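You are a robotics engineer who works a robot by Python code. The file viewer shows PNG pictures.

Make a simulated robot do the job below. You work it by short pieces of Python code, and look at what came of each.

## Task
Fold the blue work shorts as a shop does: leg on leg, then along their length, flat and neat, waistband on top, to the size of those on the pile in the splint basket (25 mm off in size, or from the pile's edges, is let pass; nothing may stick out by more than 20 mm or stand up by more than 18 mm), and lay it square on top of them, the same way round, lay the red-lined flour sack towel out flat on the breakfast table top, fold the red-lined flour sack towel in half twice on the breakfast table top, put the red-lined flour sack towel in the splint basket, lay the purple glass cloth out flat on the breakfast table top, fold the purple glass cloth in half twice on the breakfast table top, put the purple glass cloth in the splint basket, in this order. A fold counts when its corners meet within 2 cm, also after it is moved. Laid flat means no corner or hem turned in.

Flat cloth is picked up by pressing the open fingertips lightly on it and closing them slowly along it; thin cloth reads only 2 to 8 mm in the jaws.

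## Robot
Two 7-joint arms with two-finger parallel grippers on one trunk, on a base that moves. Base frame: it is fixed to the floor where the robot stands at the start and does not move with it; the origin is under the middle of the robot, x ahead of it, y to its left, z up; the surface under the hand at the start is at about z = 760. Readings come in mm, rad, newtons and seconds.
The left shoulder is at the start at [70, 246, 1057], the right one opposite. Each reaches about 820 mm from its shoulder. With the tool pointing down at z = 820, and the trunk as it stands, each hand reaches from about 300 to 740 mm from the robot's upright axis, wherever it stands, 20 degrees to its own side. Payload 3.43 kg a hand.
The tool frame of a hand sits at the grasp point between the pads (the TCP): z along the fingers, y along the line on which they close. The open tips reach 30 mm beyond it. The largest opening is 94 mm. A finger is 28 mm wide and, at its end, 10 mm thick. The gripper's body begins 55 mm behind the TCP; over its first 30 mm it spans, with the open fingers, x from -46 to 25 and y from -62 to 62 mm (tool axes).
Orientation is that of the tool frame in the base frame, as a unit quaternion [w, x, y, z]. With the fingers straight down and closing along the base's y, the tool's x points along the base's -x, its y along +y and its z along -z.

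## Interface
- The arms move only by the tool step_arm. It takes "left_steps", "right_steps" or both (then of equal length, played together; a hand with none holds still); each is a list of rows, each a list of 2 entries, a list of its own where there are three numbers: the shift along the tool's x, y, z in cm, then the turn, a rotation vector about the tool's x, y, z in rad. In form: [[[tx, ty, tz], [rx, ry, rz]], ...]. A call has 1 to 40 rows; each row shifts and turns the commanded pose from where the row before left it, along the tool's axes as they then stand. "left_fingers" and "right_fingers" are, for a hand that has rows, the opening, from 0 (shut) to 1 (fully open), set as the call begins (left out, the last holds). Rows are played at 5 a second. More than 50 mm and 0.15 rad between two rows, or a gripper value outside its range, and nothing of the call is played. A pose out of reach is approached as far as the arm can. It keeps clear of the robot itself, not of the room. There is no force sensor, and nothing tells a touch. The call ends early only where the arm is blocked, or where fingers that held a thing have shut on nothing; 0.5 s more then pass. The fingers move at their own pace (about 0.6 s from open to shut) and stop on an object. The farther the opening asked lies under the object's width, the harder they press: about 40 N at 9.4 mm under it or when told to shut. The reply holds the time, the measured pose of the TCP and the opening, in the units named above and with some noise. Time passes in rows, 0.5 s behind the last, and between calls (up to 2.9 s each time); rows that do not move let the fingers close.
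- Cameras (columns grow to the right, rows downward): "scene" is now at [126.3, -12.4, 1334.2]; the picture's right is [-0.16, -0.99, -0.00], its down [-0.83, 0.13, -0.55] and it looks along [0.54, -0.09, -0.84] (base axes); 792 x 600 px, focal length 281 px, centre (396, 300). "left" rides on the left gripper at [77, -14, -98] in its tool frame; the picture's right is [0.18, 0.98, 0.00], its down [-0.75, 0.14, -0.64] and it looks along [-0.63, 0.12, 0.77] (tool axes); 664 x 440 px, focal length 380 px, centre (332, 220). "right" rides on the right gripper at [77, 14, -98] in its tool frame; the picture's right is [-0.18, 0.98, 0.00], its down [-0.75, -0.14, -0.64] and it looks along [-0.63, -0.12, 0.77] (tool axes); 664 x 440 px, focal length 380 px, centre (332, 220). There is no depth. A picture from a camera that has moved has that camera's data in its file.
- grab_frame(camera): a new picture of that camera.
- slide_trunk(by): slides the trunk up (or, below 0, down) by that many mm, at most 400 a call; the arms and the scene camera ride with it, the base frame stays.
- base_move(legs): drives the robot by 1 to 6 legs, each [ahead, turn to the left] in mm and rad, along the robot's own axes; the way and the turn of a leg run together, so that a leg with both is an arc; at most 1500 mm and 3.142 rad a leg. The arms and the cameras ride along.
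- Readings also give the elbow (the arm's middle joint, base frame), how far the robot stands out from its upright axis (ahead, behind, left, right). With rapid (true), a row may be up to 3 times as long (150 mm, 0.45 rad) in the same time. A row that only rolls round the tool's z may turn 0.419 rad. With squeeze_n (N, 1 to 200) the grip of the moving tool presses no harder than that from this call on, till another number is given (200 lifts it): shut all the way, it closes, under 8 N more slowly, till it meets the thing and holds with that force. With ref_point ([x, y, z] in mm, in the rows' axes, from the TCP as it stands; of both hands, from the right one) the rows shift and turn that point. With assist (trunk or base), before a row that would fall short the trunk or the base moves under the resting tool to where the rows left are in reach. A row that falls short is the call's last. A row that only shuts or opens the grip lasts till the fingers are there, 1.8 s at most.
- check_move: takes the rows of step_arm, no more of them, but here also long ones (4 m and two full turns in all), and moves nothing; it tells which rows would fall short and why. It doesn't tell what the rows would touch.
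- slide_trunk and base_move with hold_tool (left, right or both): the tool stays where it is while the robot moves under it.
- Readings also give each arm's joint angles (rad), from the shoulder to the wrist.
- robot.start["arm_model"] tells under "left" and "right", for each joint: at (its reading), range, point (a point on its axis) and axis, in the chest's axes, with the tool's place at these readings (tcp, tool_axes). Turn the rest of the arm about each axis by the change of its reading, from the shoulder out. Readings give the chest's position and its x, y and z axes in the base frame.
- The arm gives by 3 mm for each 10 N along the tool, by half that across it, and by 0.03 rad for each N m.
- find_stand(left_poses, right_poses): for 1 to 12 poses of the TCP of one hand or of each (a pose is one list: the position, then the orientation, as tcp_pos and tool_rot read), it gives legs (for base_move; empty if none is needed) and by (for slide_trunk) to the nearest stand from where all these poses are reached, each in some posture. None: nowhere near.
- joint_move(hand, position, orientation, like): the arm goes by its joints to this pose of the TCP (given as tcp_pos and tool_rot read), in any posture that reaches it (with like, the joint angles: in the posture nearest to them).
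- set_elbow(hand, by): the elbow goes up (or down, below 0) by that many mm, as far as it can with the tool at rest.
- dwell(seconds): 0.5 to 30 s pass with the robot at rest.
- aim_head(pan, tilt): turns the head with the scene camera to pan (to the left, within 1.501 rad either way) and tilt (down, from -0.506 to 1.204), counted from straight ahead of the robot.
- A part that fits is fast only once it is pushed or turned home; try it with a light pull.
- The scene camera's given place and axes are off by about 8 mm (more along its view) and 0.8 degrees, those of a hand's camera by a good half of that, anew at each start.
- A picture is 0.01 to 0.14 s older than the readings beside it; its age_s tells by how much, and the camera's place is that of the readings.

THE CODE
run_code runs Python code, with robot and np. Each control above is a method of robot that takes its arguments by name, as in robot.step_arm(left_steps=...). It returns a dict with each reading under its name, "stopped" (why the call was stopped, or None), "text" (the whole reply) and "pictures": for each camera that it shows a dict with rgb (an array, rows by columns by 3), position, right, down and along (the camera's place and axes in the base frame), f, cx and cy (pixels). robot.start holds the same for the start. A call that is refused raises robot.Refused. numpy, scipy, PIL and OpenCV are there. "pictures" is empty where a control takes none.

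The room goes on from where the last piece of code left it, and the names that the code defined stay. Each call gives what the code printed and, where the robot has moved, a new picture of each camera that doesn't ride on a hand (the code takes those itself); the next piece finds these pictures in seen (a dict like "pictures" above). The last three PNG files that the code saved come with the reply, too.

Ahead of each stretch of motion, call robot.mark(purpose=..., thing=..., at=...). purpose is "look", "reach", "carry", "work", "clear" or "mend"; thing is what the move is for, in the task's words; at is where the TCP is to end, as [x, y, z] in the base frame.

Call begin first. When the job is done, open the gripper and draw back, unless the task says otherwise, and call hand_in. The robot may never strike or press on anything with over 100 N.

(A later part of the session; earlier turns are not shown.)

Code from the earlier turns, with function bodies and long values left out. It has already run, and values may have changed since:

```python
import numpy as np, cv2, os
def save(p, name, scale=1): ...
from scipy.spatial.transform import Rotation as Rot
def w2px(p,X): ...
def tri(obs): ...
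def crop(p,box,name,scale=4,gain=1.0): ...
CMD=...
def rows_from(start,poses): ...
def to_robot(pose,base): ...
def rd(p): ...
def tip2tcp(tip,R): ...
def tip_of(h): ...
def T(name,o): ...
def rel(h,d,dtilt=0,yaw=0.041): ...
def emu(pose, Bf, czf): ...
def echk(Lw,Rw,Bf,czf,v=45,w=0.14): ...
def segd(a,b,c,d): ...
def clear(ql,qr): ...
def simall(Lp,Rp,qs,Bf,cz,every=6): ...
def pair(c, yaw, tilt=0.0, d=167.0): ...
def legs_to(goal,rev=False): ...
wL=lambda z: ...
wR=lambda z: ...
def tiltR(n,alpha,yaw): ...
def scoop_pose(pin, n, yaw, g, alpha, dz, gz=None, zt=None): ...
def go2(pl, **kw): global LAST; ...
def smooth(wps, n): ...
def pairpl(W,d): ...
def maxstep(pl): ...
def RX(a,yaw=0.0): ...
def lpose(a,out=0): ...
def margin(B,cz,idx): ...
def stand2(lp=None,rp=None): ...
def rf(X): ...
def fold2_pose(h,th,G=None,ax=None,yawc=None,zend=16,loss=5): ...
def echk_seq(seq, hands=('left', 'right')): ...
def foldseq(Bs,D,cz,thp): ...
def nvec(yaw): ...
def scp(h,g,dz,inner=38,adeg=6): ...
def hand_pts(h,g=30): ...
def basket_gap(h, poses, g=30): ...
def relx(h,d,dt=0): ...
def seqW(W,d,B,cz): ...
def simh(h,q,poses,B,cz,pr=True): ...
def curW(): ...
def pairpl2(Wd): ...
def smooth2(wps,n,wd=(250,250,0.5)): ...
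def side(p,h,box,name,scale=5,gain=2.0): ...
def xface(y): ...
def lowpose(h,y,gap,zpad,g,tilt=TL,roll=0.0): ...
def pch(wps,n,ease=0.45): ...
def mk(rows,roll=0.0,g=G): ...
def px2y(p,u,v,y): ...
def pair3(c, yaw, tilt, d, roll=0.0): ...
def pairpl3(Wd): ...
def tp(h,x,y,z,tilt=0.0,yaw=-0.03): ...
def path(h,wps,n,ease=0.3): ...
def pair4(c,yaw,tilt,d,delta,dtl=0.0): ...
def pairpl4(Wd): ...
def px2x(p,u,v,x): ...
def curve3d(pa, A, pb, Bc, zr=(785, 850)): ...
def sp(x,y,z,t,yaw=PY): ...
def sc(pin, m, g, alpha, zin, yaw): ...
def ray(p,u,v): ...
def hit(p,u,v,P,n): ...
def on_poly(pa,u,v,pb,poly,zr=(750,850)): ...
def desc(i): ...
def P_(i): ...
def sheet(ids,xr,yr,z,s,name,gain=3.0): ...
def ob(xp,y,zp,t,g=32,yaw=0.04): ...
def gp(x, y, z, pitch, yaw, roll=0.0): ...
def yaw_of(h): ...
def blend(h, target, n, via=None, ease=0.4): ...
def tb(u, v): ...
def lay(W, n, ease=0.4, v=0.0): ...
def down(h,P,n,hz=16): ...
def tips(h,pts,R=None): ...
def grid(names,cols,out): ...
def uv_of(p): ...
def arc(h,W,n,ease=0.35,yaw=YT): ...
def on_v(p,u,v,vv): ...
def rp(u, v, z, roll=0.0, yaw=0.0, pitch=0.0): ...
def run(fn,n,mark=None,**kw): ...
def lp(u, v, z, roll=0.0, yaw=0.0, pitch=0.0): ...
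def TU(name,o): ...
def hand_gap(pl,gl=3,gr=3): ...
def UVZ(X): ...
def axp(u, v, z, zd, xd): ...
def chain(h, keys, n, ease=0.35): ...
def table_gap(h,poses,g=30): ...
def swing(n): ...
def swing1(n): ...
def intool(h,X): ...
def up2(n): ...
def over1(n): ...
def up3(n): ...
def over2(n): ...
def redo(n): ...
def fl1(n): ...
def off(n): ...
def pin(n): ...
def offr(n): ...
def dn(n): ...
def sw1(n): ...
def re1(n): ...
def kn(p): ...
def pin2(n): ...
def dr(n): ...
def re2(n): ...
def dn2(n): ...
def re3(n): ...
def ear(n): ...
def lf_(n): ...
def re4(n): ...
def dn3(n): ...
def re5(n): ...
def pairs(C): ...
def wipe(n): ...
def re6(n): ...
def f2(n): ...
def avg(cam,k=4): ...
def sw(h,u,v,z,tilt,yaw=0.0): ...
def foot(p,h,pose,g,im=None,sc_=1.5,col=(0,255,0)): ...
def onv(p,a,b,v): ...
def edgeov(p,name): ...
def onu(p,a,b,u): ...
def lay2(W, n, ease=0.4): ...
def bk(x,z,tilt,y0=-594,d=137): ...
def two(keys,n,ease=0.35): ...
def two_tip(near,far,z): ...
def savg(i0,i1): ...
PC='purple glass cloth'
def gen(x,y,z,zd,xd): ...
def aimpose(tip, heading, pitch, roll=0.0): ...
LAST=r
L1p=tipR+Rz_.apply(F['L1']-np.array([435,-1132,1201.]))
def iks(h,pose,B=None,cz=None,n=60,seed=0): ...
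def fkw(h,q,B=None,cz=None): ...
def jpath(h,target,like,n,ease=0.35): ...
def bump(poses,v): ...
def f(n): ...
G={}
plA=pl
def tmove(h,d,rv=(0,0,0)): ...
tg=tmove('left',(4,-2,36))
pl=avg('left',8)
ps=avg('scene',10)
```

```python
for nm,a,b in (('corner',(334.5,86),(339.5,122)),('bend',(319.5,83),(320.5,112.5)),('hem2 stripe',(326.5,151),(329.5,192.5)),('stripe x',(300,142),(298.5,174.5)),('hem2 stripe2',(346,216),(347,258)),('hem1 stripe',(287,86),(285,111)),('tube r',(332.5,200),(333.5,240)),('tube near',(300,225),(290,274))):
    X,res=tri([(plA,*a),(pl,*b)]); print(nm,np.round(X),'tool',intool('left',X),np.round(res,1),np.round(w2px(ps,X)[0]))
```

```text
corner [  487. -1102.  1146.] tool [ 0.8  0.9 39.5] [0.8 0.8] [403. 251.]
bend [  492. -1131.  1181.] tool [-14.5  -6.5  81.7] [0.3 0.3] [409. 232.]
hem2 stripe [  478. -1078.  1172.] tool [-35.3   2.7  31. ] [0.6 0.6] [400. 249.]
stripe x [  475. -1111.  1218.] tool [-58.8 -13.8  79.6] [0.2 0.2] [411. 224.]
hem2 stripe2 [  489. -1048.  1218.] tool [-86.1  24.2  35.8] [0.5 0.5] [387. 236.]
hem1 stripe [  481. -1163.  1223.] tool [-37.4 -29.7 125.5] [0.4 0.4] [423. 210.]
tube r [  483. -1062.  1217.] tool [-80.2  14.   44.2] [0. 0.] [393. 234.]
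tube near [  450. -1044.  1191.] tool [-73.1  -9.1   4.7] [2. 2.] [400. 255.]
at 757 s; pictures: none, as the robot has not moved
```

```python
tg=tmove('left',(-16,-1,63),(0,-0.1,0))
r=run(lambda n:{'left':blend('left',tg,n)},5,('reach',PC,'left'),lf=0.4)
pl=avg('left',6); crop(pl,(200,60,440,300),'a.png',4,3.0); ps=avg('scene',8); crop(ps,(355,200,455,300),'b.png',9,1.5)
```

```text
5 rows {'left': (15.7, 0.024)}
t 758.6 stopped None base [106.3, -591.7, -0.898] chest z 1252
 left [  480.  -1092.3  1154. ] err [-0.3 -0.8 -0.4] rot err 0.008 w 37.1 j [ 0.56  0.1   2.28  1.41  1.42 -0.84  2.4 ] elbow [457.0, -620.0, 1017.0]
 right [  416.6 -1078.9  1464.6] err [-0.4  0.1  0.5] rot err 0.003 w 2.7 j [ 2.25  0.17  1.69  1.   -0.86 -2.26 -0.04] elbow [82.0, -985.0, 1438.0]
at 759 s; pictures: scene, a.png, b.png
```

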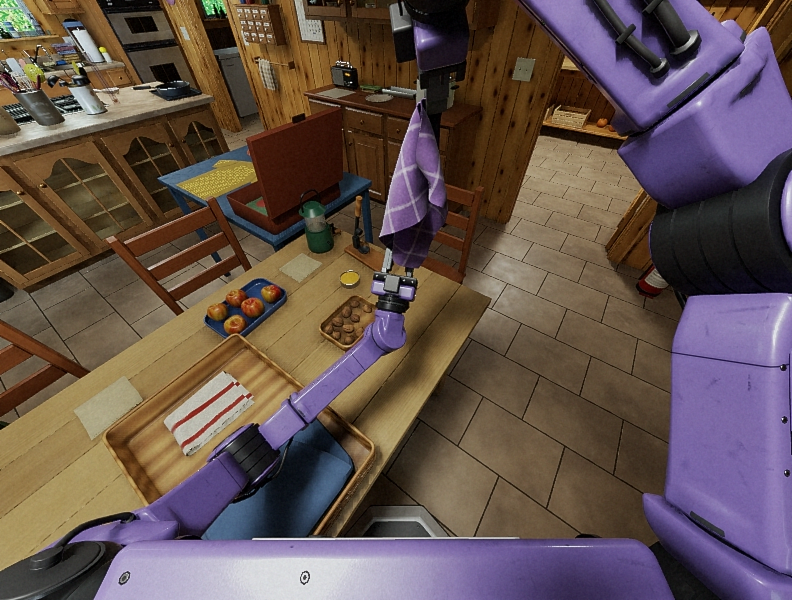

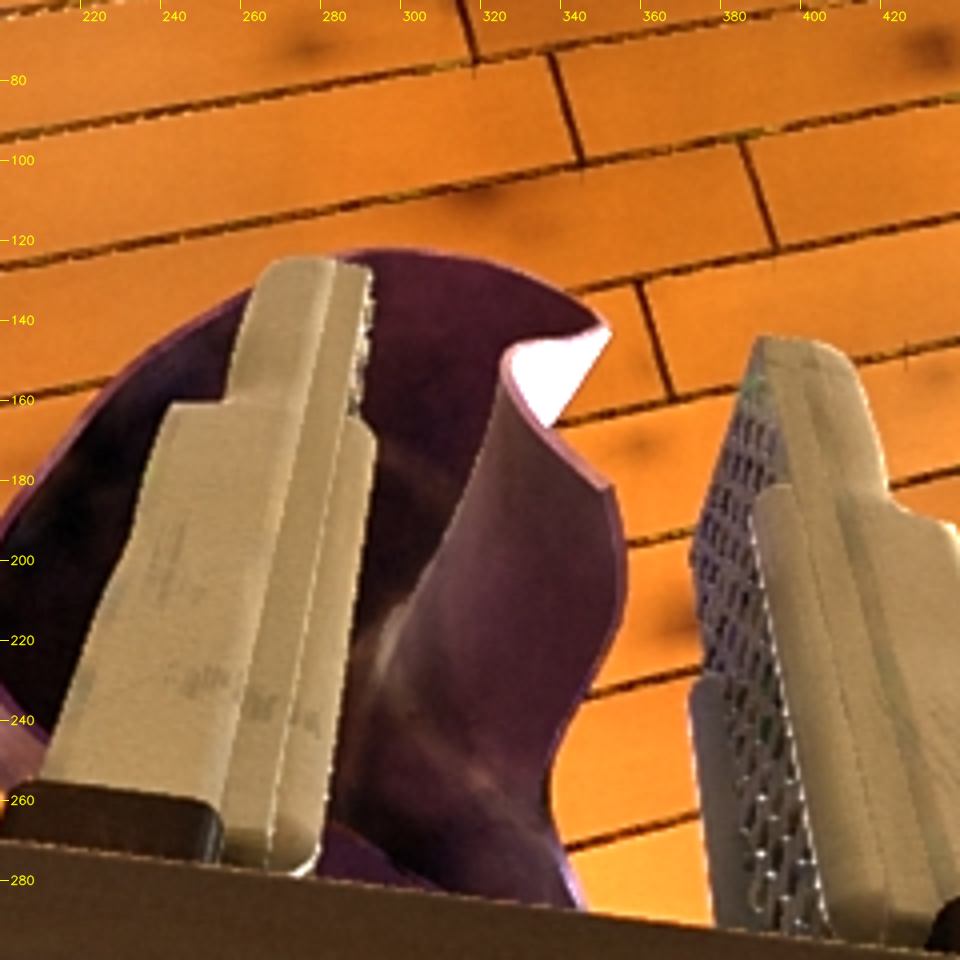

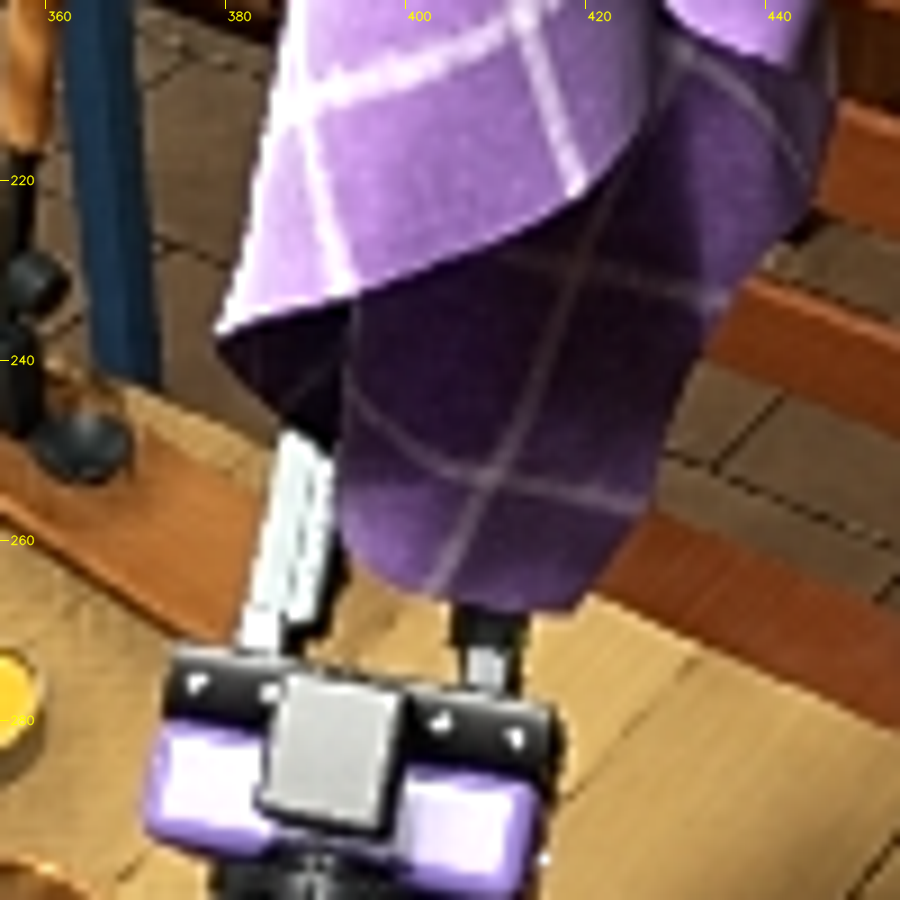

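```python
tg=tmove('left',(0,0,1.5))
r=run(lambda n:{'left':chain('left',[(0.3,tg),(1,tg)],n,0)},6,('reach',PC,'left'),lf=0,squeeze_n=25)
pl=avg('left',4); crop(pl,(200,60,440,300),'a.png',4,3.0)
```

```text
6 rows {'left': (1.1, 0.0)}
t 760.2 stopped None base [106.3, -591.7, -0.898] chest z 1252
 left [  480.3 -1092.5  1154.8] err [-0.5  0.1 -0.5] rot err 0.004 w 6.5 j [ 0.56  0.1   2.28  1.41  1.42 -0.84  2.41] elbow [456.0, -621.1, 1017.0]
 right [  416.5 -1078.6  1464.9] err [-0.5  0.4  0.8] rot err 0.002 w 2.7 j [ 2.25  0.17  1.69  1.   -0.86 -2.26 -0.04] elbow [82.0, -984.0, 1438.0]
at 761 s; pictures: scene, a.png
```

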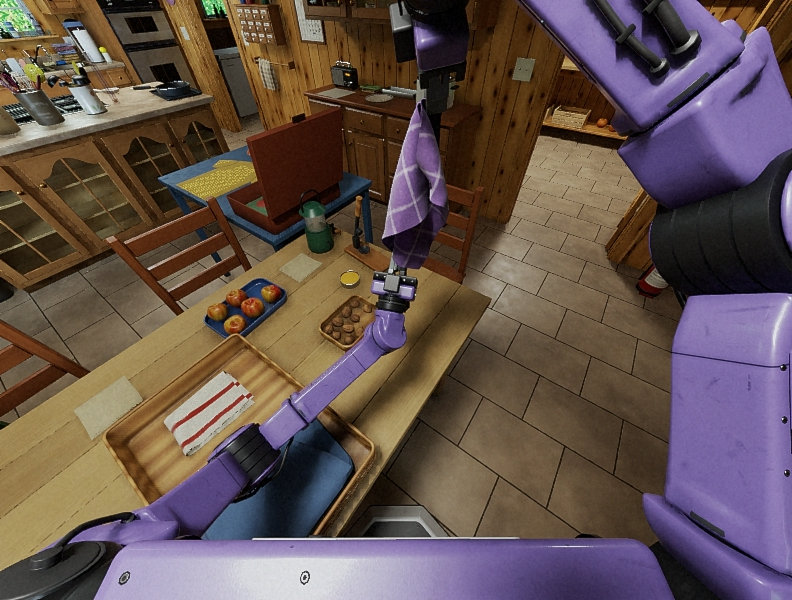

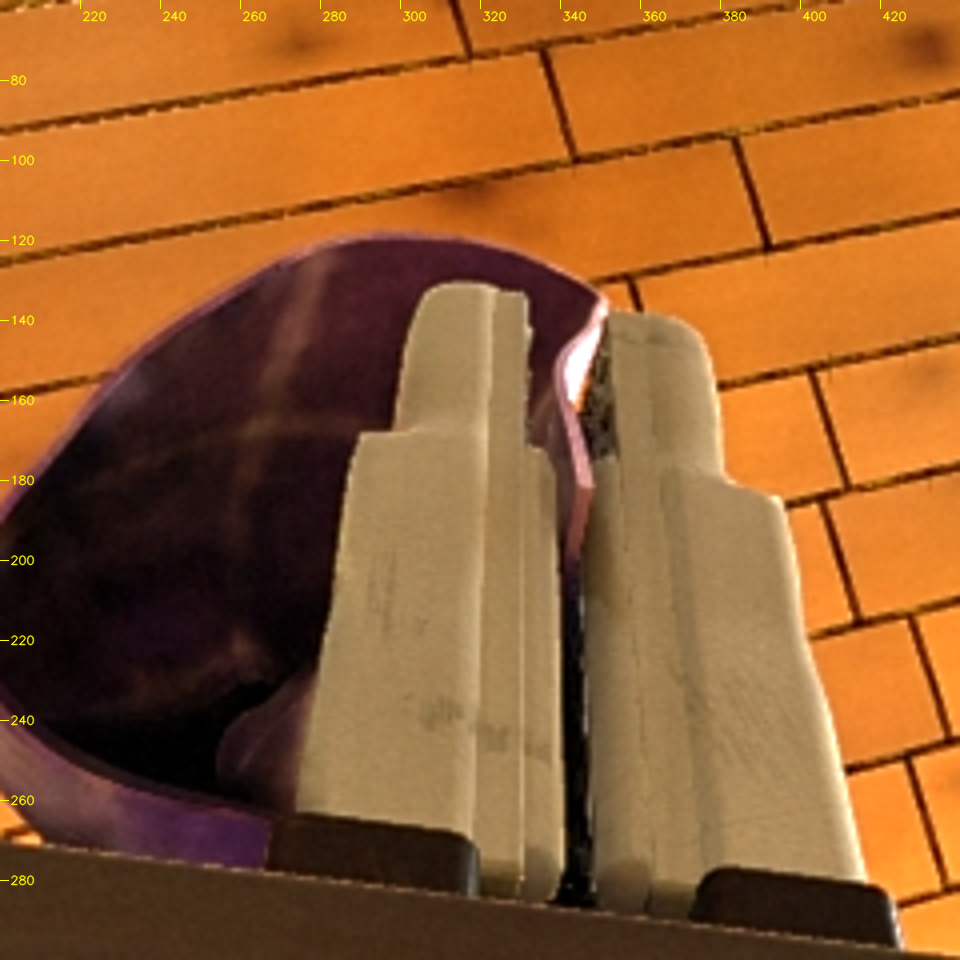

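```python
Bh=LAST['robot x, y, heading'][2]
def rb(ahead,left,z):
    B=LAST['robot x, y, heading']; return np.array([B[0]+ahead*np.cos(B[2])-left*np.sin(B[2]),B[1]+ahead*np.sin(B[2])+left*np.cos(B[2]),z])
tL=tp('left',*rb(560,70,1290),-0.9,Bh)
for q,e,m in iks('left',tL)[:5]: print(np.round(q,2),np.round(e),round(m,2))
tR=tp('right',*rb(590,-120,1150),-0.9,Bh)
for q,e,m in iks('right',tR)[:5]: print(np.round(q,2),np.round(e),round(m,2))
print(to_robot(CMD['left'],LAST['robot x, y, heading'])[0],to_robot(CMD['right'],LAST['robot x, y, heading'])[0],np.round(Rot.from_euler('z',-Bh).apply(CMD['right'][1].as_matrix().T),2))
pl=avg('left',2); crop(pl,(260,100,400,240),'a.png',5,3.0)
```

```text
[2.45 0.55 1.18 1.94 0.99 1.43 2.59] [ 552. -551. 1446.] 0.41
[2.09 0.61 1.55 1.94 0.65 1.76 2.38] [ 591. -577. 1379.] 0.57
[2.86 0.28 0.75 1.94 1.49 0.94 2.75] [ 453. -532. 1519.] 0.11
[1.67 0.54 1.99 1.94 0.16 2.17 2.01] [ 602. -619. 1289.] 0.57
[ 1.4   0.38  2.27  1.94 -0.31  2.49  1.61] [ 583. -654. 1223.] 0.3
[ 1.9   0.77  1.33  2.07 -1.84 -1.49  0.33] [  -49. -1083.  1320.] 0.44
[ 1.52  0.78  1.73  2.07 -1.88 -1.71  0.25] [  -46. -1091.  1245.] 0.44
[ 1.04  0.63  2.22  2.07 -2.   -1.99  0.1 ] [  -21. -1068.  1143.] 0.34
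[ 2.53  0.43  0.67  2.07 -1.79 -0.93  0.49] [  -14. -1001.  1461.] 0.44
[ 2.89 -0.36  0.23  2.07  0.55  0.14 -1.77] [ 100. -807. 1506.] 0.05
[ 625.15655321  -19.25402232 1155.31835422] [ 574.76535633  -60.69349727 1464.11141934] [[ 0.02 -0.99  0.16]
 [-0.81 -0.11 -0.57]
 [ 0.58 -0.12 -0.8 ]]
at 761 s; pictures: a.png
```

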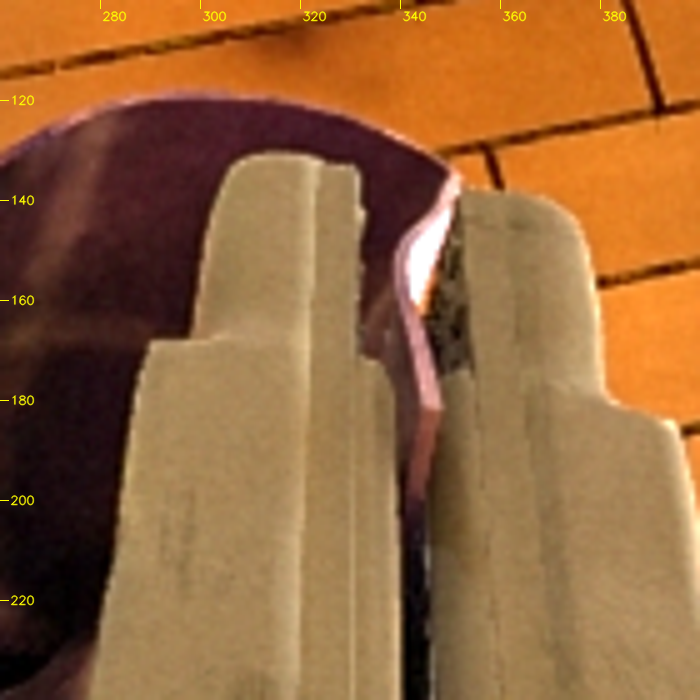

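```python
r=go2({'left':[CMD['left']]*2},lf=0)
pl=avg('left',2); crop(pl,(260,100,400,240),'a.png',5,3.0)
```

```text
t 761.3 stopped None base [106.3, -591.7, -0.898] chest z 1252
 left [  480.2 -1092.4  1155. ] err [-0.6  0.2 -0.3] rot err 0.003 w 6.5 j [ 0.56  0.1   2.28  1.41  1.42 -0.84  2.41] elbow [456.0, -621.1, 1017.0]
 right [  416.4 -1078.6  1464.9] err [-0.6  0.4  0.8] rot err 0.002 w 2.7 j [ 2.25  0.17  1.69  1.   -0.86 -2.26 -0.04] elbow [82.0, -984.0, 1438.0]
at 761 s; pictures: scene, a.png
```

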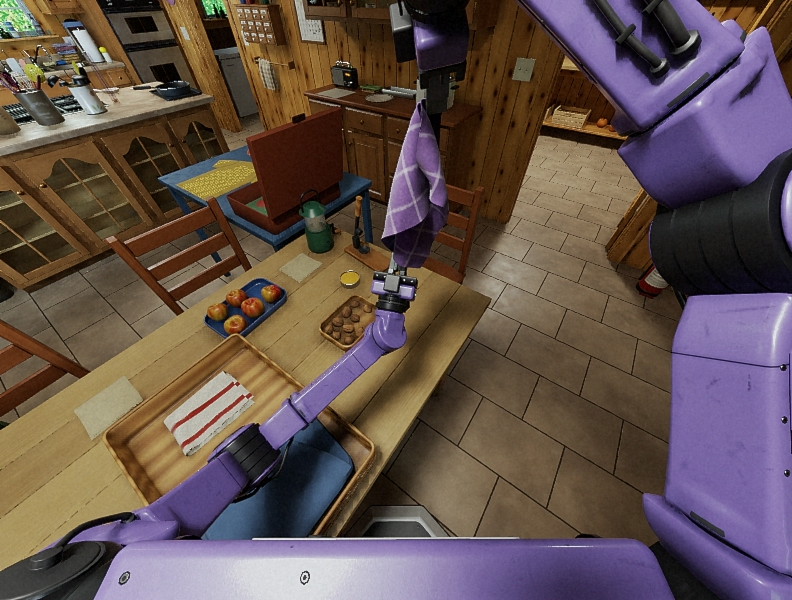

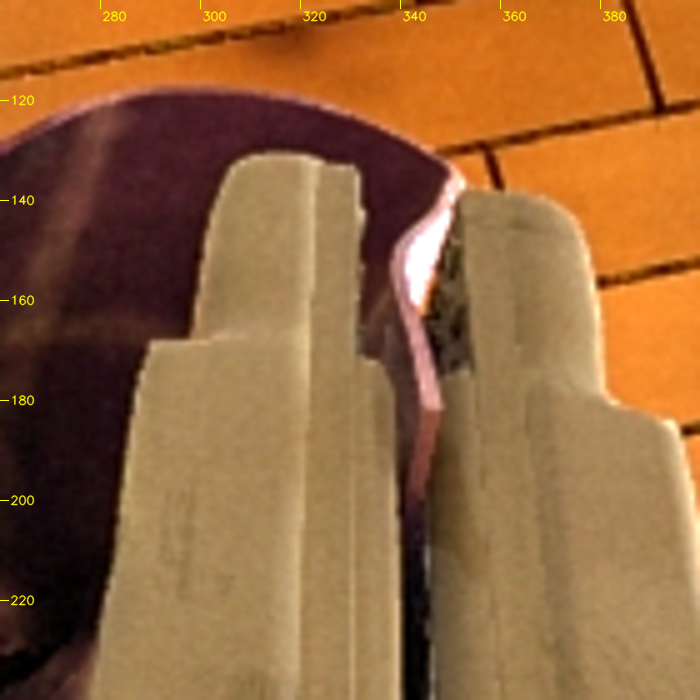

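```python
def jtip(h,target,like,n,via=None,ease=0.35):
    J=jpath(h,target,like,n,ease); Bp=blend(h,target,n,via,ease)
    return [tip2tcp(b[0]+b[1].apply([0,0,30.]),j[1]) for b,j in zip(Bp,J)]
tipof=lambda p:p[0]+p[1].apply([0,0,30.])
tR=aimpose(rb(565,-75,1095),Bh+0.75,0.45)
for q,e,m in iks('right',tR)[:5]: print(np.round(q,2),np.round(e),round(m,2))
tL=tp('left',*rb(570,70,1290),-0.9,Bh)
def f(n): return {'left':jtip('left',tL,[1.67,0.54,1.99,1.94,0.16,2.17,2.01],n,via=[(0.45,*rb(610,70,1215))]),
                  'right':blend('right',tR,n,via=[(0.4,*rb(600,-140,1340)),(0.75,*rb(580,-130,1180))])}
pl_=f(24); print(hand_gap(pl_,7,3),maxstep(pl_)); print([round(np.linalg.norm(tipof(a)-tipof(b))) for a,b in zip(pl_['left'],pl_['right'])],np.linalg.norm(tip_of('left')-tip_of('right')))
print(robot.check_move(**{h+'_steps':rows_from(CMD[h],pl_[h]) for h in pl_})['text'][:700])
```

```text
[ 0.93  1.01  2.07  2.13 -2.1  -0.73  0.64] [ -130. -1061.  1159.] 0.39
[ 0.52  0.77  2.55  2.13 -2.02 -1.    0.43] [ -110. -1020.  1075.] 0.02
[ 1.66  1.05  1.28  2.13 -2.37 -0.46  1.06] [ -124. -1079.  1260.] 0.39
[ 2.21  0.83  0.67  2.13 -0.15  0.33 -1.26] [  -87. -1067.  1358.] 0.39
[ 2.53  0.21  0.2   2.13 -1.04  0.71 -0.05] [  32. -979. 1470.] 0.39
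[250. 246. 242. 240. 237. 236. 234. 232. 228. 222. 213. 203. 196. 191. 189. 190. 194. 189. 180. 171. 163. 157. 154. 153.] {'left': (np.float64(14.0), np.float64(0.128)), 'right': (np.float64(26.6), np.float64(0.073))}
[271, 268, 265, 262, 260, 258, 256, 253, 250, 244, 236, 227, 220, 216, 215, 218, 223, 227, 230, 233, 235, 237, 240, 243] 275.1618113464919
left hand would fall short: row 11, 14, 17, 19 (row 11: joint 7 at its end (1 is at the shoulder); short by 5.0 mm and 0.07 rad; another posture of the arm reaches the last pose; with assist the robot looks for a place from which the rows are in reach)
at 761 s; pictures: scene
```

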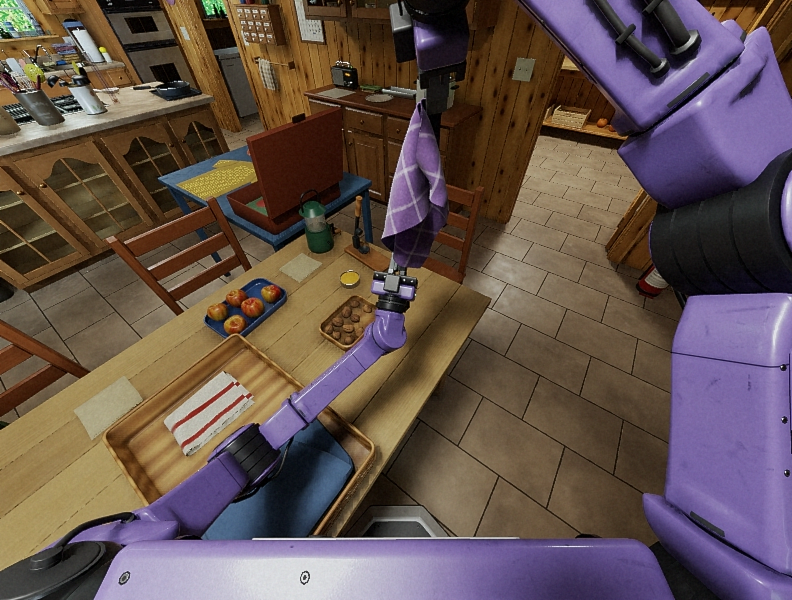

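```python
def rbump(poses,rv):
    n=len(poses); return [tip2tcp(tipof(p),p[1]*Rot.from_rotvec(np.array(rv,float)*np.sin(np.pi*(i+1)/n))) for i,p in enumerate(poses)]
for rz in (0.4,-0.4,0.8,-0.8):
    def f(n): return {'left':rbump(jtip('left',tL,[1.67,0.54,1.99,1.94,0.16,2.17,2.01],n,via=[(0.45,*rb(610,70,1215))]),(0,0,rz)),
                  'right':blend('right',tR,n,via=[(0.4,*rb(600,-140,1340)),(0.75,*rb(580,-130,1180))])}
    pl_=f(24); print(rz,hand_gap(pl_,7,3).min(),maxstep(pl_),robot.check_move(**{h+'_steps':rows_from(CMD[h],pl_[h]) for h in pl_})['text'][:200])
```

```text
0.4 153.0 {'left': (np.float64(14.0), np.float64(0.14)), 'right': (np.float64(26.6), np.float64(0.073))} left hand would fall short: row 18, 19, 20 (row 18: joint 1, 7 at its end (1 is at the shoulder); short by 6.0 mm and 0.052 rad; another posture of the arm reaches the last pose; with assist the robot
-0.4 153.0 {'left': (np.float64(14.0), np.float64(0.127)), 'right': (np.float64(26.6), np.float64(0.073))} left hand would fall short: row 6, 7, 8, 9, 20, 21, 22, 23, 24 (row 6: joint 7 at its end (1 is at the shoulder); short by 3.0 mm and 0.035 rad; another posture of the arm reaches the last pose; with 
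0.8 153.0 {'left': (np.float64(14.0), np.float64(0.162)), 'right': (np.float64(26.6), np.float64(0.073))} left hand would fall short: row 19, 20, 21, 22, 23, 24 (row 19: joint 1, 7 at its end (1 is at the shoulder); short by 10.0 mm and 0.122 rad; another posture of the arm reaches the last pose; with ass
-0.8 152.0 {'left': (np.float64(14.0), np.float64(0.134)), 'right': (np.float64(26.6), np.float64(0.073))} left hand would fall short: row 5, 6, 7, 18, 19, 20, 21, 22, 23, 24 (row 5: joint 7 at its end (1 is at the shoulder); short by 12.0 mm and 0.105 rad; another posture of the arm reaches the last pose;
at 761 s; pictures: scene
```

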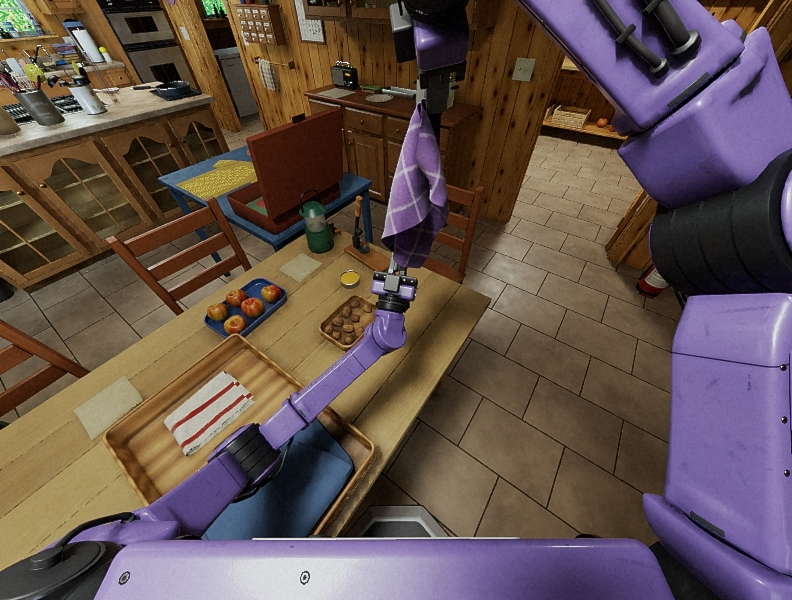

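```python
res=[]
for z,tl,yo in ((1270,-0.9,0),(1270,-1.0,-0.4),(1270,-0.8,-0.6)):
    tL=tp('left',*rb(590,70,z),tl,Bh+yo)
    sol=iks('left',tL,n=40); sol=[s for s in sol if s[0][5]>0 and s[0][6]>0]; sol.sort(key=lambda s:s[1][2])
    lk=[s for s in sol if s[2]>0.25][0][0]
    for rz in (0,0.3,0.55):
        for zm in (1180,1215):
            P=rbump(jtip('left',tL,lk,24,via=[(0.5,*rb(625,60,zm))]),(0,0,rz))
            t=robot.check_move(left_steps=rows_from(CMD['left'],P))['text']
            print(z,tl,yo,rz,zm,np.round(lk,2),t[:110])
```

```text
1270 -0.9 0 0 1180 [ 1.31  0.35  2.3   1.87 -0.32  2.37  1.62] every row is in reach
1270 -0.9 0 0 1215 [ 1.31  0.35  2.3   1.87 -0.32  2.37  1.62] every row is in reach
1270 -0.9 0 0.3 1180 [ 1.31  0.35  2.3   1.87 -0.32  2.37  1.62] every row is in reach
1270 -0.9 0 0.3 1215 [ 1.31  0.35  2.3   1.87 -0.32  2.37  1.62] every row is in reach
1270 -0.9 0 0.55 1180 [ 1.31  0.35  2.3   1.87 -0.32  2.37  1.62] every row is in reach
1270 -0.9 0 0.55 1215 [ 1.31  0.35  2.3   1.87 -0.32  2.37  1.62] every row is in reach
1270 -1.0 -0.4 0 1180 [1.84 0.82 1.68 2.   0.75 1.29 2.14] every row is in reach
1270 -1.0 -0.4 0 1215 [1.84 0.82 1.68 2.   0.75 1.29 2.14] every row is in reach
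1270 -1.0 -0.4 0.3 1180 [1.84 0.82 1.68 2.   0.75 1.29 2.14] every row is in reach
1270 -1.0 -0.4 0.3 1215 [1.84 0.82 1.68 2.   0.75 1.29 2.14] every row is in reach
1270 -1.0 -0.4 0.55 1180 [1.84 0.82 1.68 2.   0.75 1.29 2.14] every row is in reach
1270 -1.0 -0.4 0.55 1215 [1.84 0.82 1.68 2.   0.75 1.29 2.14] left hand would fall short: row 24 (row 24: joint 1, 7 at its end (1 is at the shoulder); short by 7.0 mm and 
1270 -0.8 -0.6 0 1180 [1.89 0.78 1.69 1.81 1.13 1.33 1.71] left hand would fall short: row 18, 19, 20, 21, 22, 23 (row 18: joint 7 at its end (1 is at the shoulder); sho
1270 -0.8 -0.6 0 1215 [1.89 0.78 1.69 1.81 1.13 1.33 1.71] left hand would fall short: row 16, 17, 18, 19, 20, 21, 23, 24 (row 16: joint 7 at its end (1 is at the should
1270 -0.8 -0.6 0.3 1180 [1.89 0.78 1.69 1.81 1.13 1.33 1.71] left hand would fall short: row 20, 21, 22, 23, 24 (row 20: joint 7 at its end (1 is at the shoulder); short b
1270 -0.8 -0.6 0.3 1215 [1.89 0.78 1.69 1.81 1.13 1.33 1.71] left hand would fall short: row 19, 20, 21, 22, 23, 24 (row 19: joint 7 at its end (1 is at the shoulder); sho
1270 -0.8 -0.6 0.55 1180 [1.89 0.78 1.69 1.81 1.13 1.33 1.71] left hand would fall short: row 21, 22, 23, 24 (row 21: joint 7 at its end (1 is at the shoulder); short by 12
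1270 -0.8 -0.6 0.55 1215 [1.89 0.78 1.69 1.81 1.13 1.33 1.71] left hand would fall short: row 20, 21, 22, 23, 24 (row 20: joint 7 at its end (1 is at the shoulder); short b
at 761 s; pictures: scene
```

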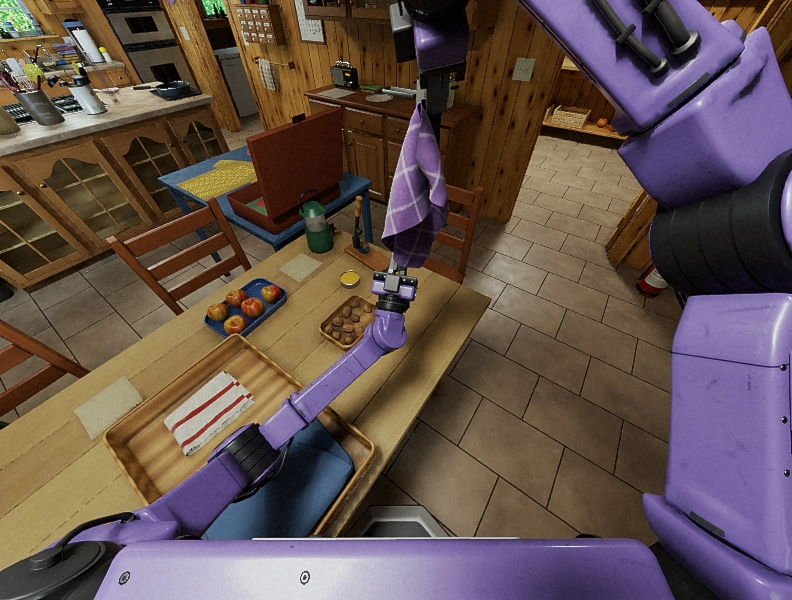

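```python
tL=tp('left',*rb(590,70,1270),-0.9,Bh)
tR=aimpose(rb(585,-70,1085),Bh+0.75,0.45)
def f(n): return {'left':rbump(jtip('left',tL,[1.31,0.35,2.3,1.87,-0.32,2.37,1.62],n,via=[(0.5,*rb(625,60,1205))]),(0,0,0.15)),
                  'right':blend('right',tR,n,via=[(0.4,*rb(610,-140,1335)),(0.75,*rb(595,-130,1175))])}
pl_=f(22); print(hand_gap(pl_,7,3).min(),max(round(np.linalg.norm(tipof(a)-tipof(b))) for a,b in zip(pl_['left'],pl_['right'])))
r=run(f,22,('carry',PC,'left'))
ps=avg('scene',4); pl=avg('left',2); pr=avg('right',2); save(pl,'l.png',1.2); save(pr,'r.png',1.2); crop(ps,(300,150,520,380),'a.png',4,1.2)
```

```text
141.0 272
23 rows {'left': (12.0, 0.143), 'right': (27.3, 0.077)}
t 766.5 stopped None base [106.3, -591.7, -0.898] chest z 1253
 left [ 512.9 -992.1 1289.4] err [-1.2 -1.   0.8] rot err 0.008 w 6.5 j [2.55 0.42 0.97 1.86 1.15 1.19 2.69] elbow [523.0, -563.0, 1471.0]
 right [  389.1 -1088.5  1098.7] err [-0.3  0.4  0.7] rot err 0.006 w 2.7 j [ 1.16  1.    1.82  2.04 -2.13 -0.6   0.68] elbow [-116.0, -1072.0, 1187.0]
at 770 s; pictures: scene, l.png, r.png, a.png
```

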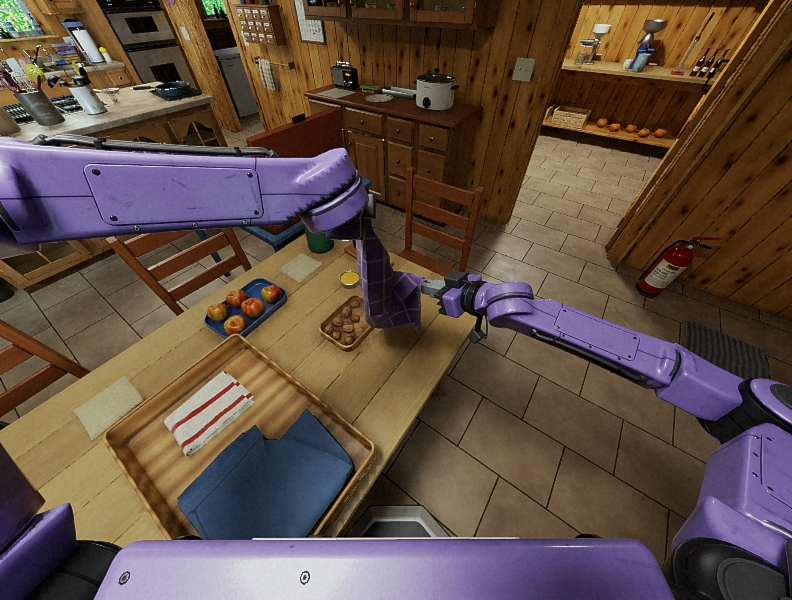

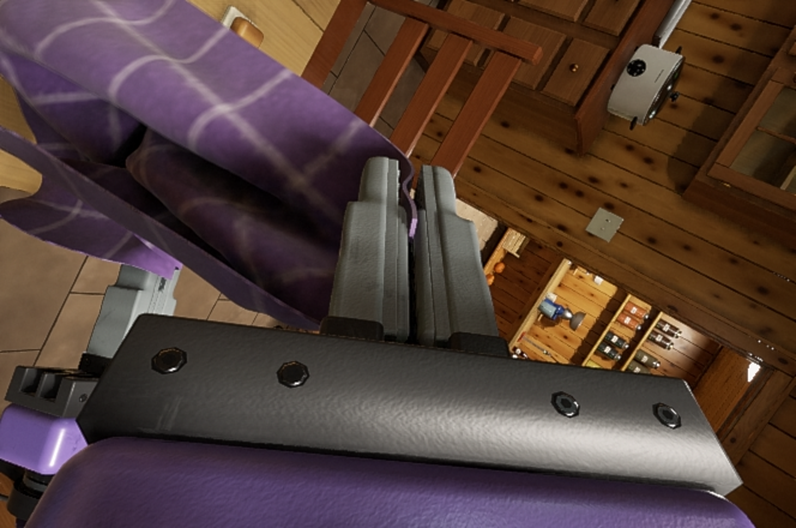

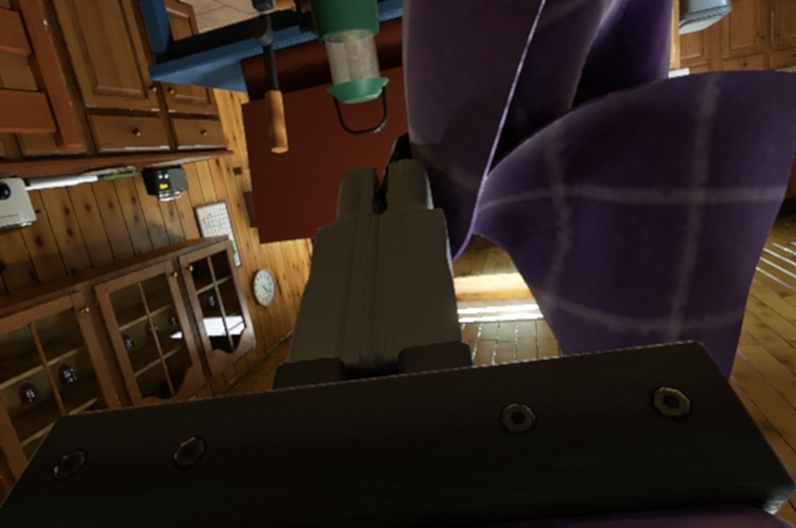

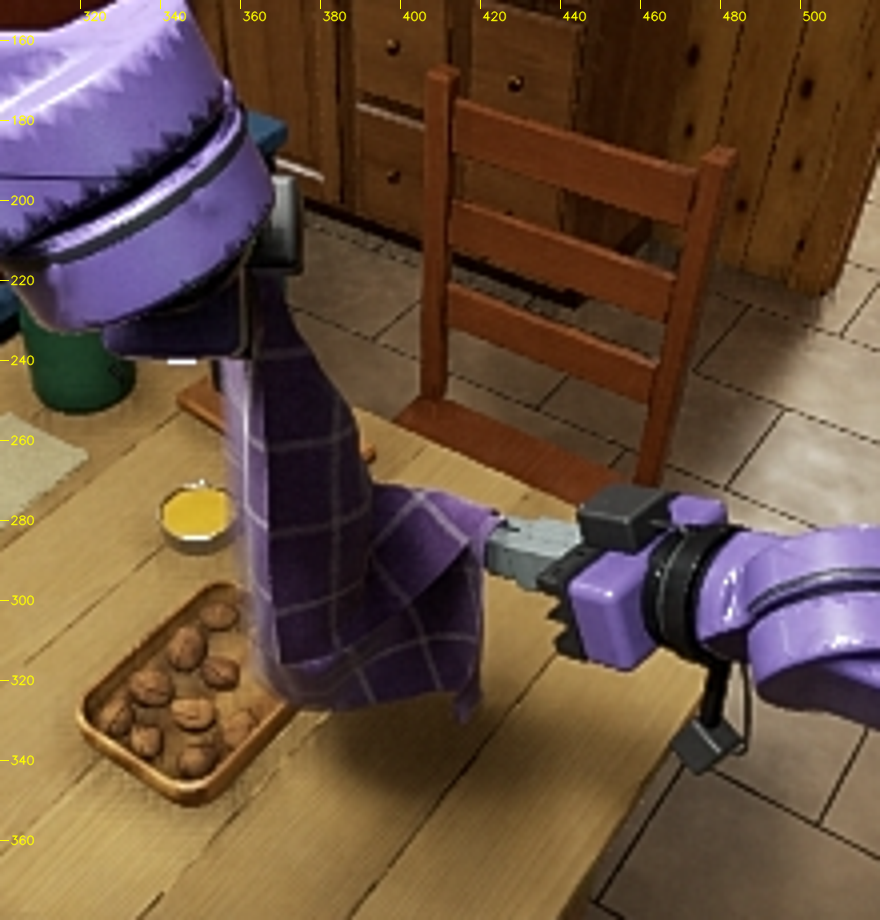

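```python
tR=aimpose(rb(520,-130,1020),Bh+0.85,0.45)
r=run(lambda n:{'right':chain('right',[(0.25,tmove('right',(0,0,-2))),(1,tR)],n)},8,('reach',PC,'right'),rf=0.7)
print(r['left_gripper_width'])
```

```text
8 rows {'right': (25.7, 0.02)}
t 772.4 stopped None base [106.3, -591.7, -0.898] chest z 1253
 left [ 513.6 -991.8 1289. ] err [-0.5 -0.7  0.4] rot err 0.006 w 6.5 j [2.55 0.42 0.97 1.86 1.14 1.19 2.69] elbow [524.0, -563.0, 1471.0]
 right [  300.9 -1077.9  1033.8] err [-0.8  0.2  0.8] rot err 0.003 w 66.0 j [ 1.09  1.29  1.66  2.16 -2.06 -0.25  0.31] elbow [-193.0, -1042.0, 1205.0]
6.5
at 773 s; pictures: scene
```

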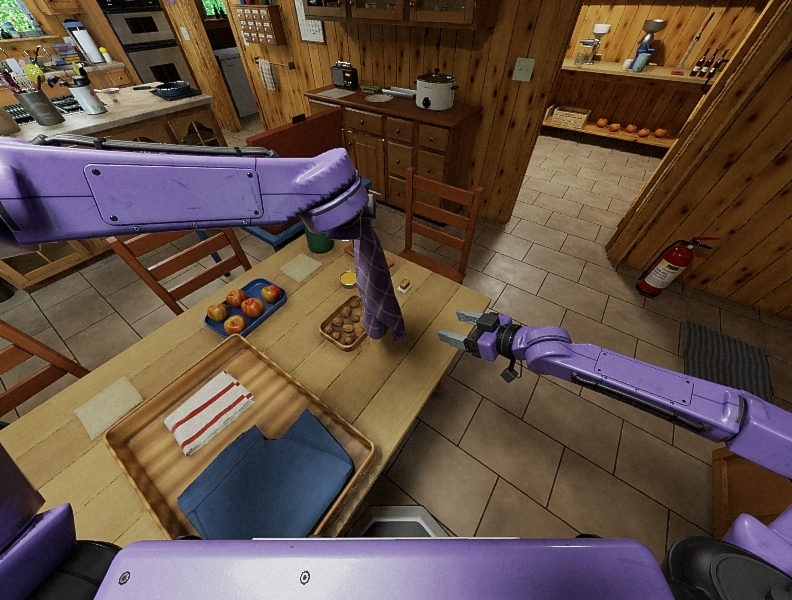

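```python
ps=avg('scene',8); pl=avg('left',3); pr=avg('right',4); save(pl,'l.png',1.4); crop(pr,(0,0,664,300),'r.png',2,1.8); crop(ps,(320,200,460,380),'a.png',6,1.5)
```

```text
at 779 s; pictures: l.png, r.png, a.png
```

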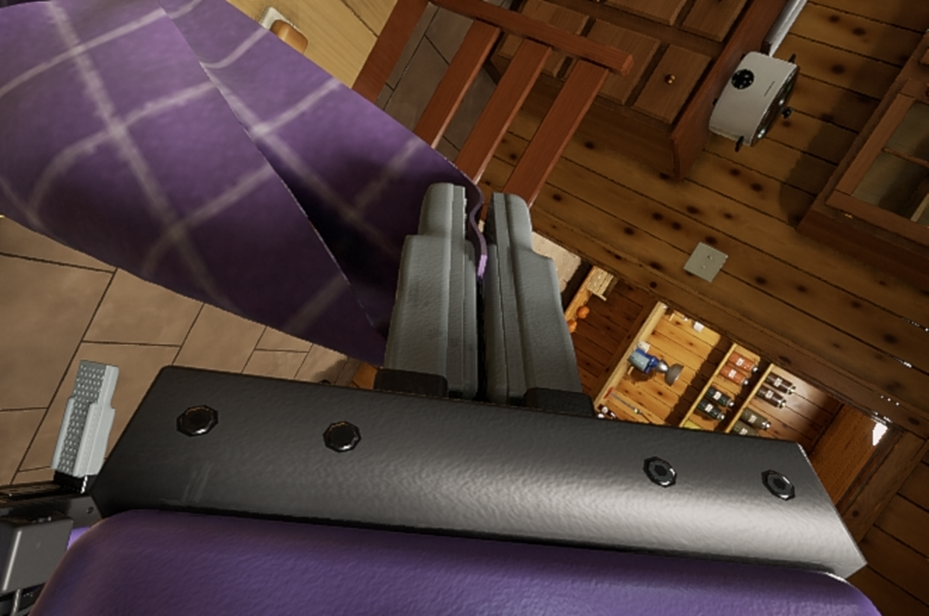

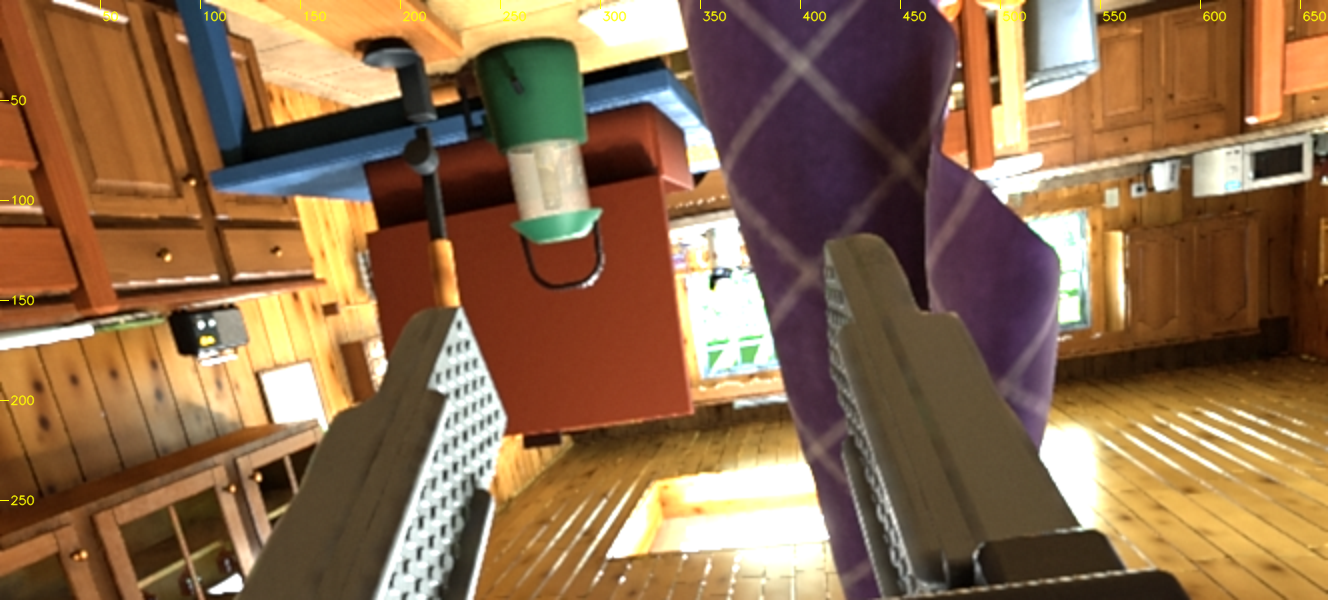

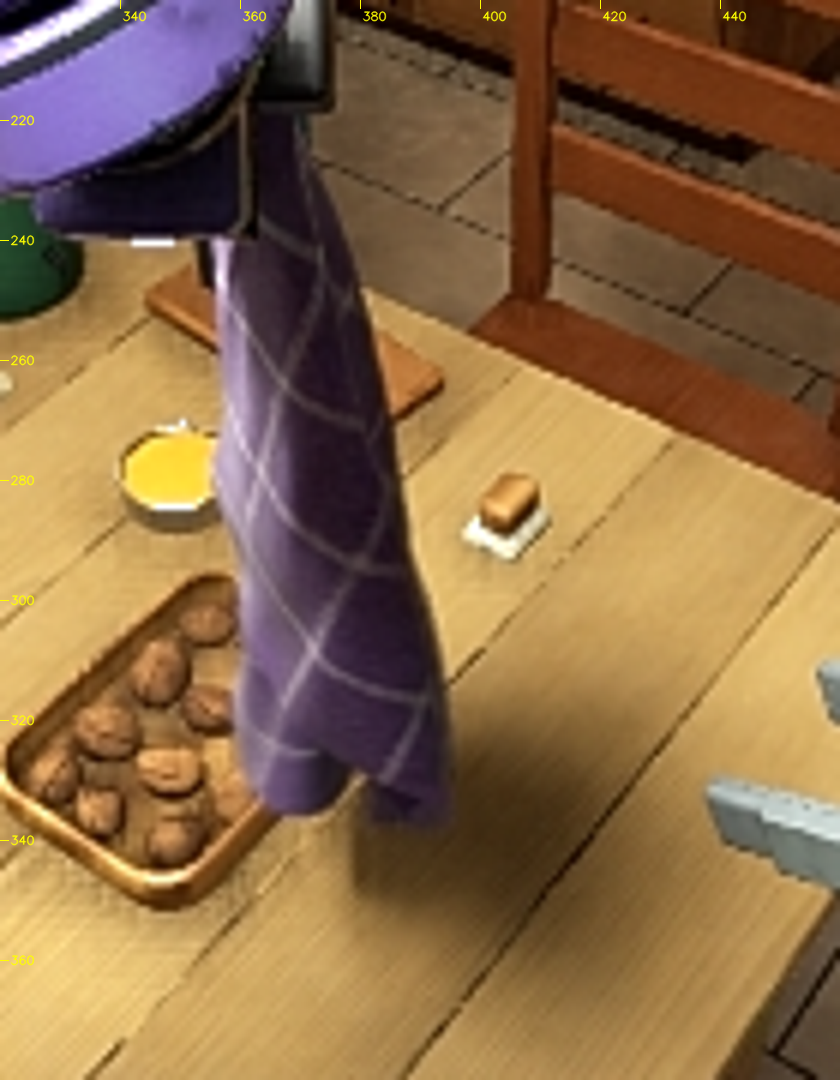

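```python
def rbv(a,l,z): return Rot.from_euler('z',LAST['robot x, y, heading'][2]).apply([a,l,z])
for lean in (0.35,0.15,0):
    tL=gen(*rb(540,110,1255),rbv(0.0,lean,-1),rbv(0,1,0))
    P=blend('left',tL,10); print(lean,robot.check_move(left_steps=rows_from(CMD['left'],P))['text'][:200])
```

```text
0.35 every row is in reach
0.15 every row is in reach
0 every row is in reach
at 779 s; pictures: scene
```

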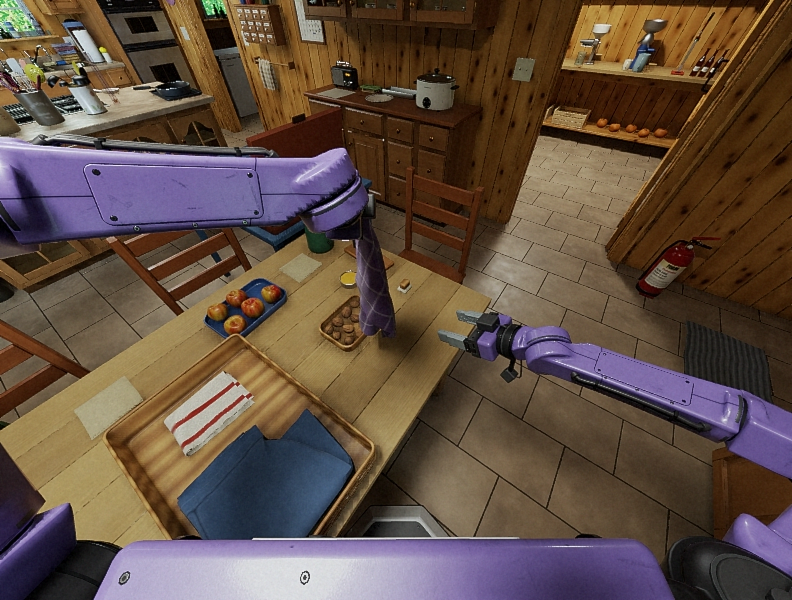

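```python
yw=0.55
tL=gen(*rb(550,80,1255),rbv(-0.3*np.sin(yw),0.3*np.cos(yw),-1),rbv(-np.sin(yw),np.cos(yw),0))
r=run(lambda n:{'left':blend('left',tL,n)},10,('carry',PC,'left'))
if r is None:
    yw=0.3; tL=gen(*rb(540,80,1255),rbv(-0.2*np.sin(yw),0.2*np.cos(yw),-1),rbv(-np.sin(yw),np.cos(yw),0))
    r=run(lambda n:{'left':blend('left',tL,n)},10,('carry',PC,'left'))
```

```text
10 rows {'left': (1.8, 0.14)}
t 781.7 stopped None base [106.3, -591.7, -0.898] chest z 1253
 left [ 507.9 -981.5 1283.8] err [-0.8 -1.4  0.1] rot err 0.007 w 6.5 j [ 2.3  -0.11  0.73  0.78  1.64  2.4   1.77] elbow [445.0, -701.9, 1426.0]
 right [  301.  -1078.4  1033.7] err [-0.7 -0.3  0.7] rot err 0.004 w 66.0 j [ 1.09  1.29  1.66  2.16 -2.06 -0.25  0.31] elbow [-193.0, -1042.0, 1205.0]
at 782 s; pictures: scene
```

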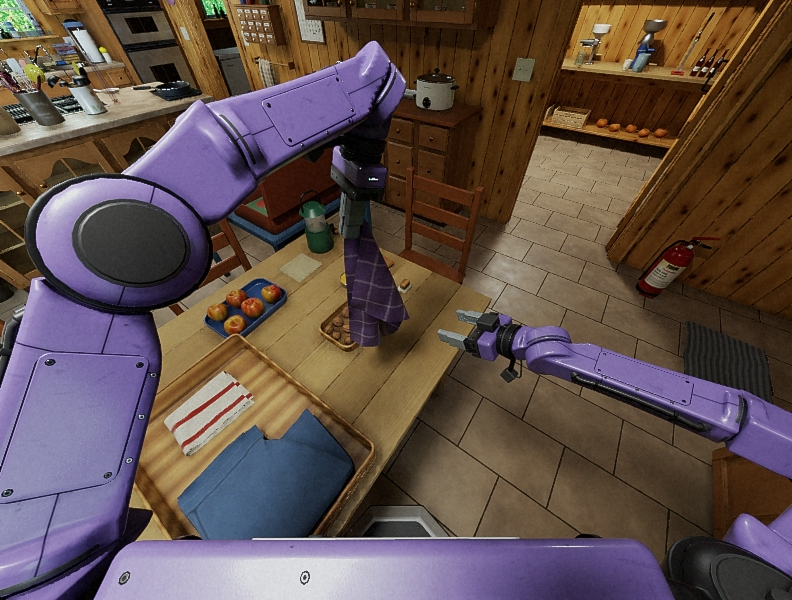

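```python
ps=avg('scene',8); pl=avg('left',3); pr=avg('right',4); save(pl,'l.png',1.4); crop(pr,(0,0,664,300),'r.png',2,1.8); crop(ps,(290,190,450,380),'a.png',6,1.5)
```

```text
at 786 s; pictures: l.png, r.png, a.png
```

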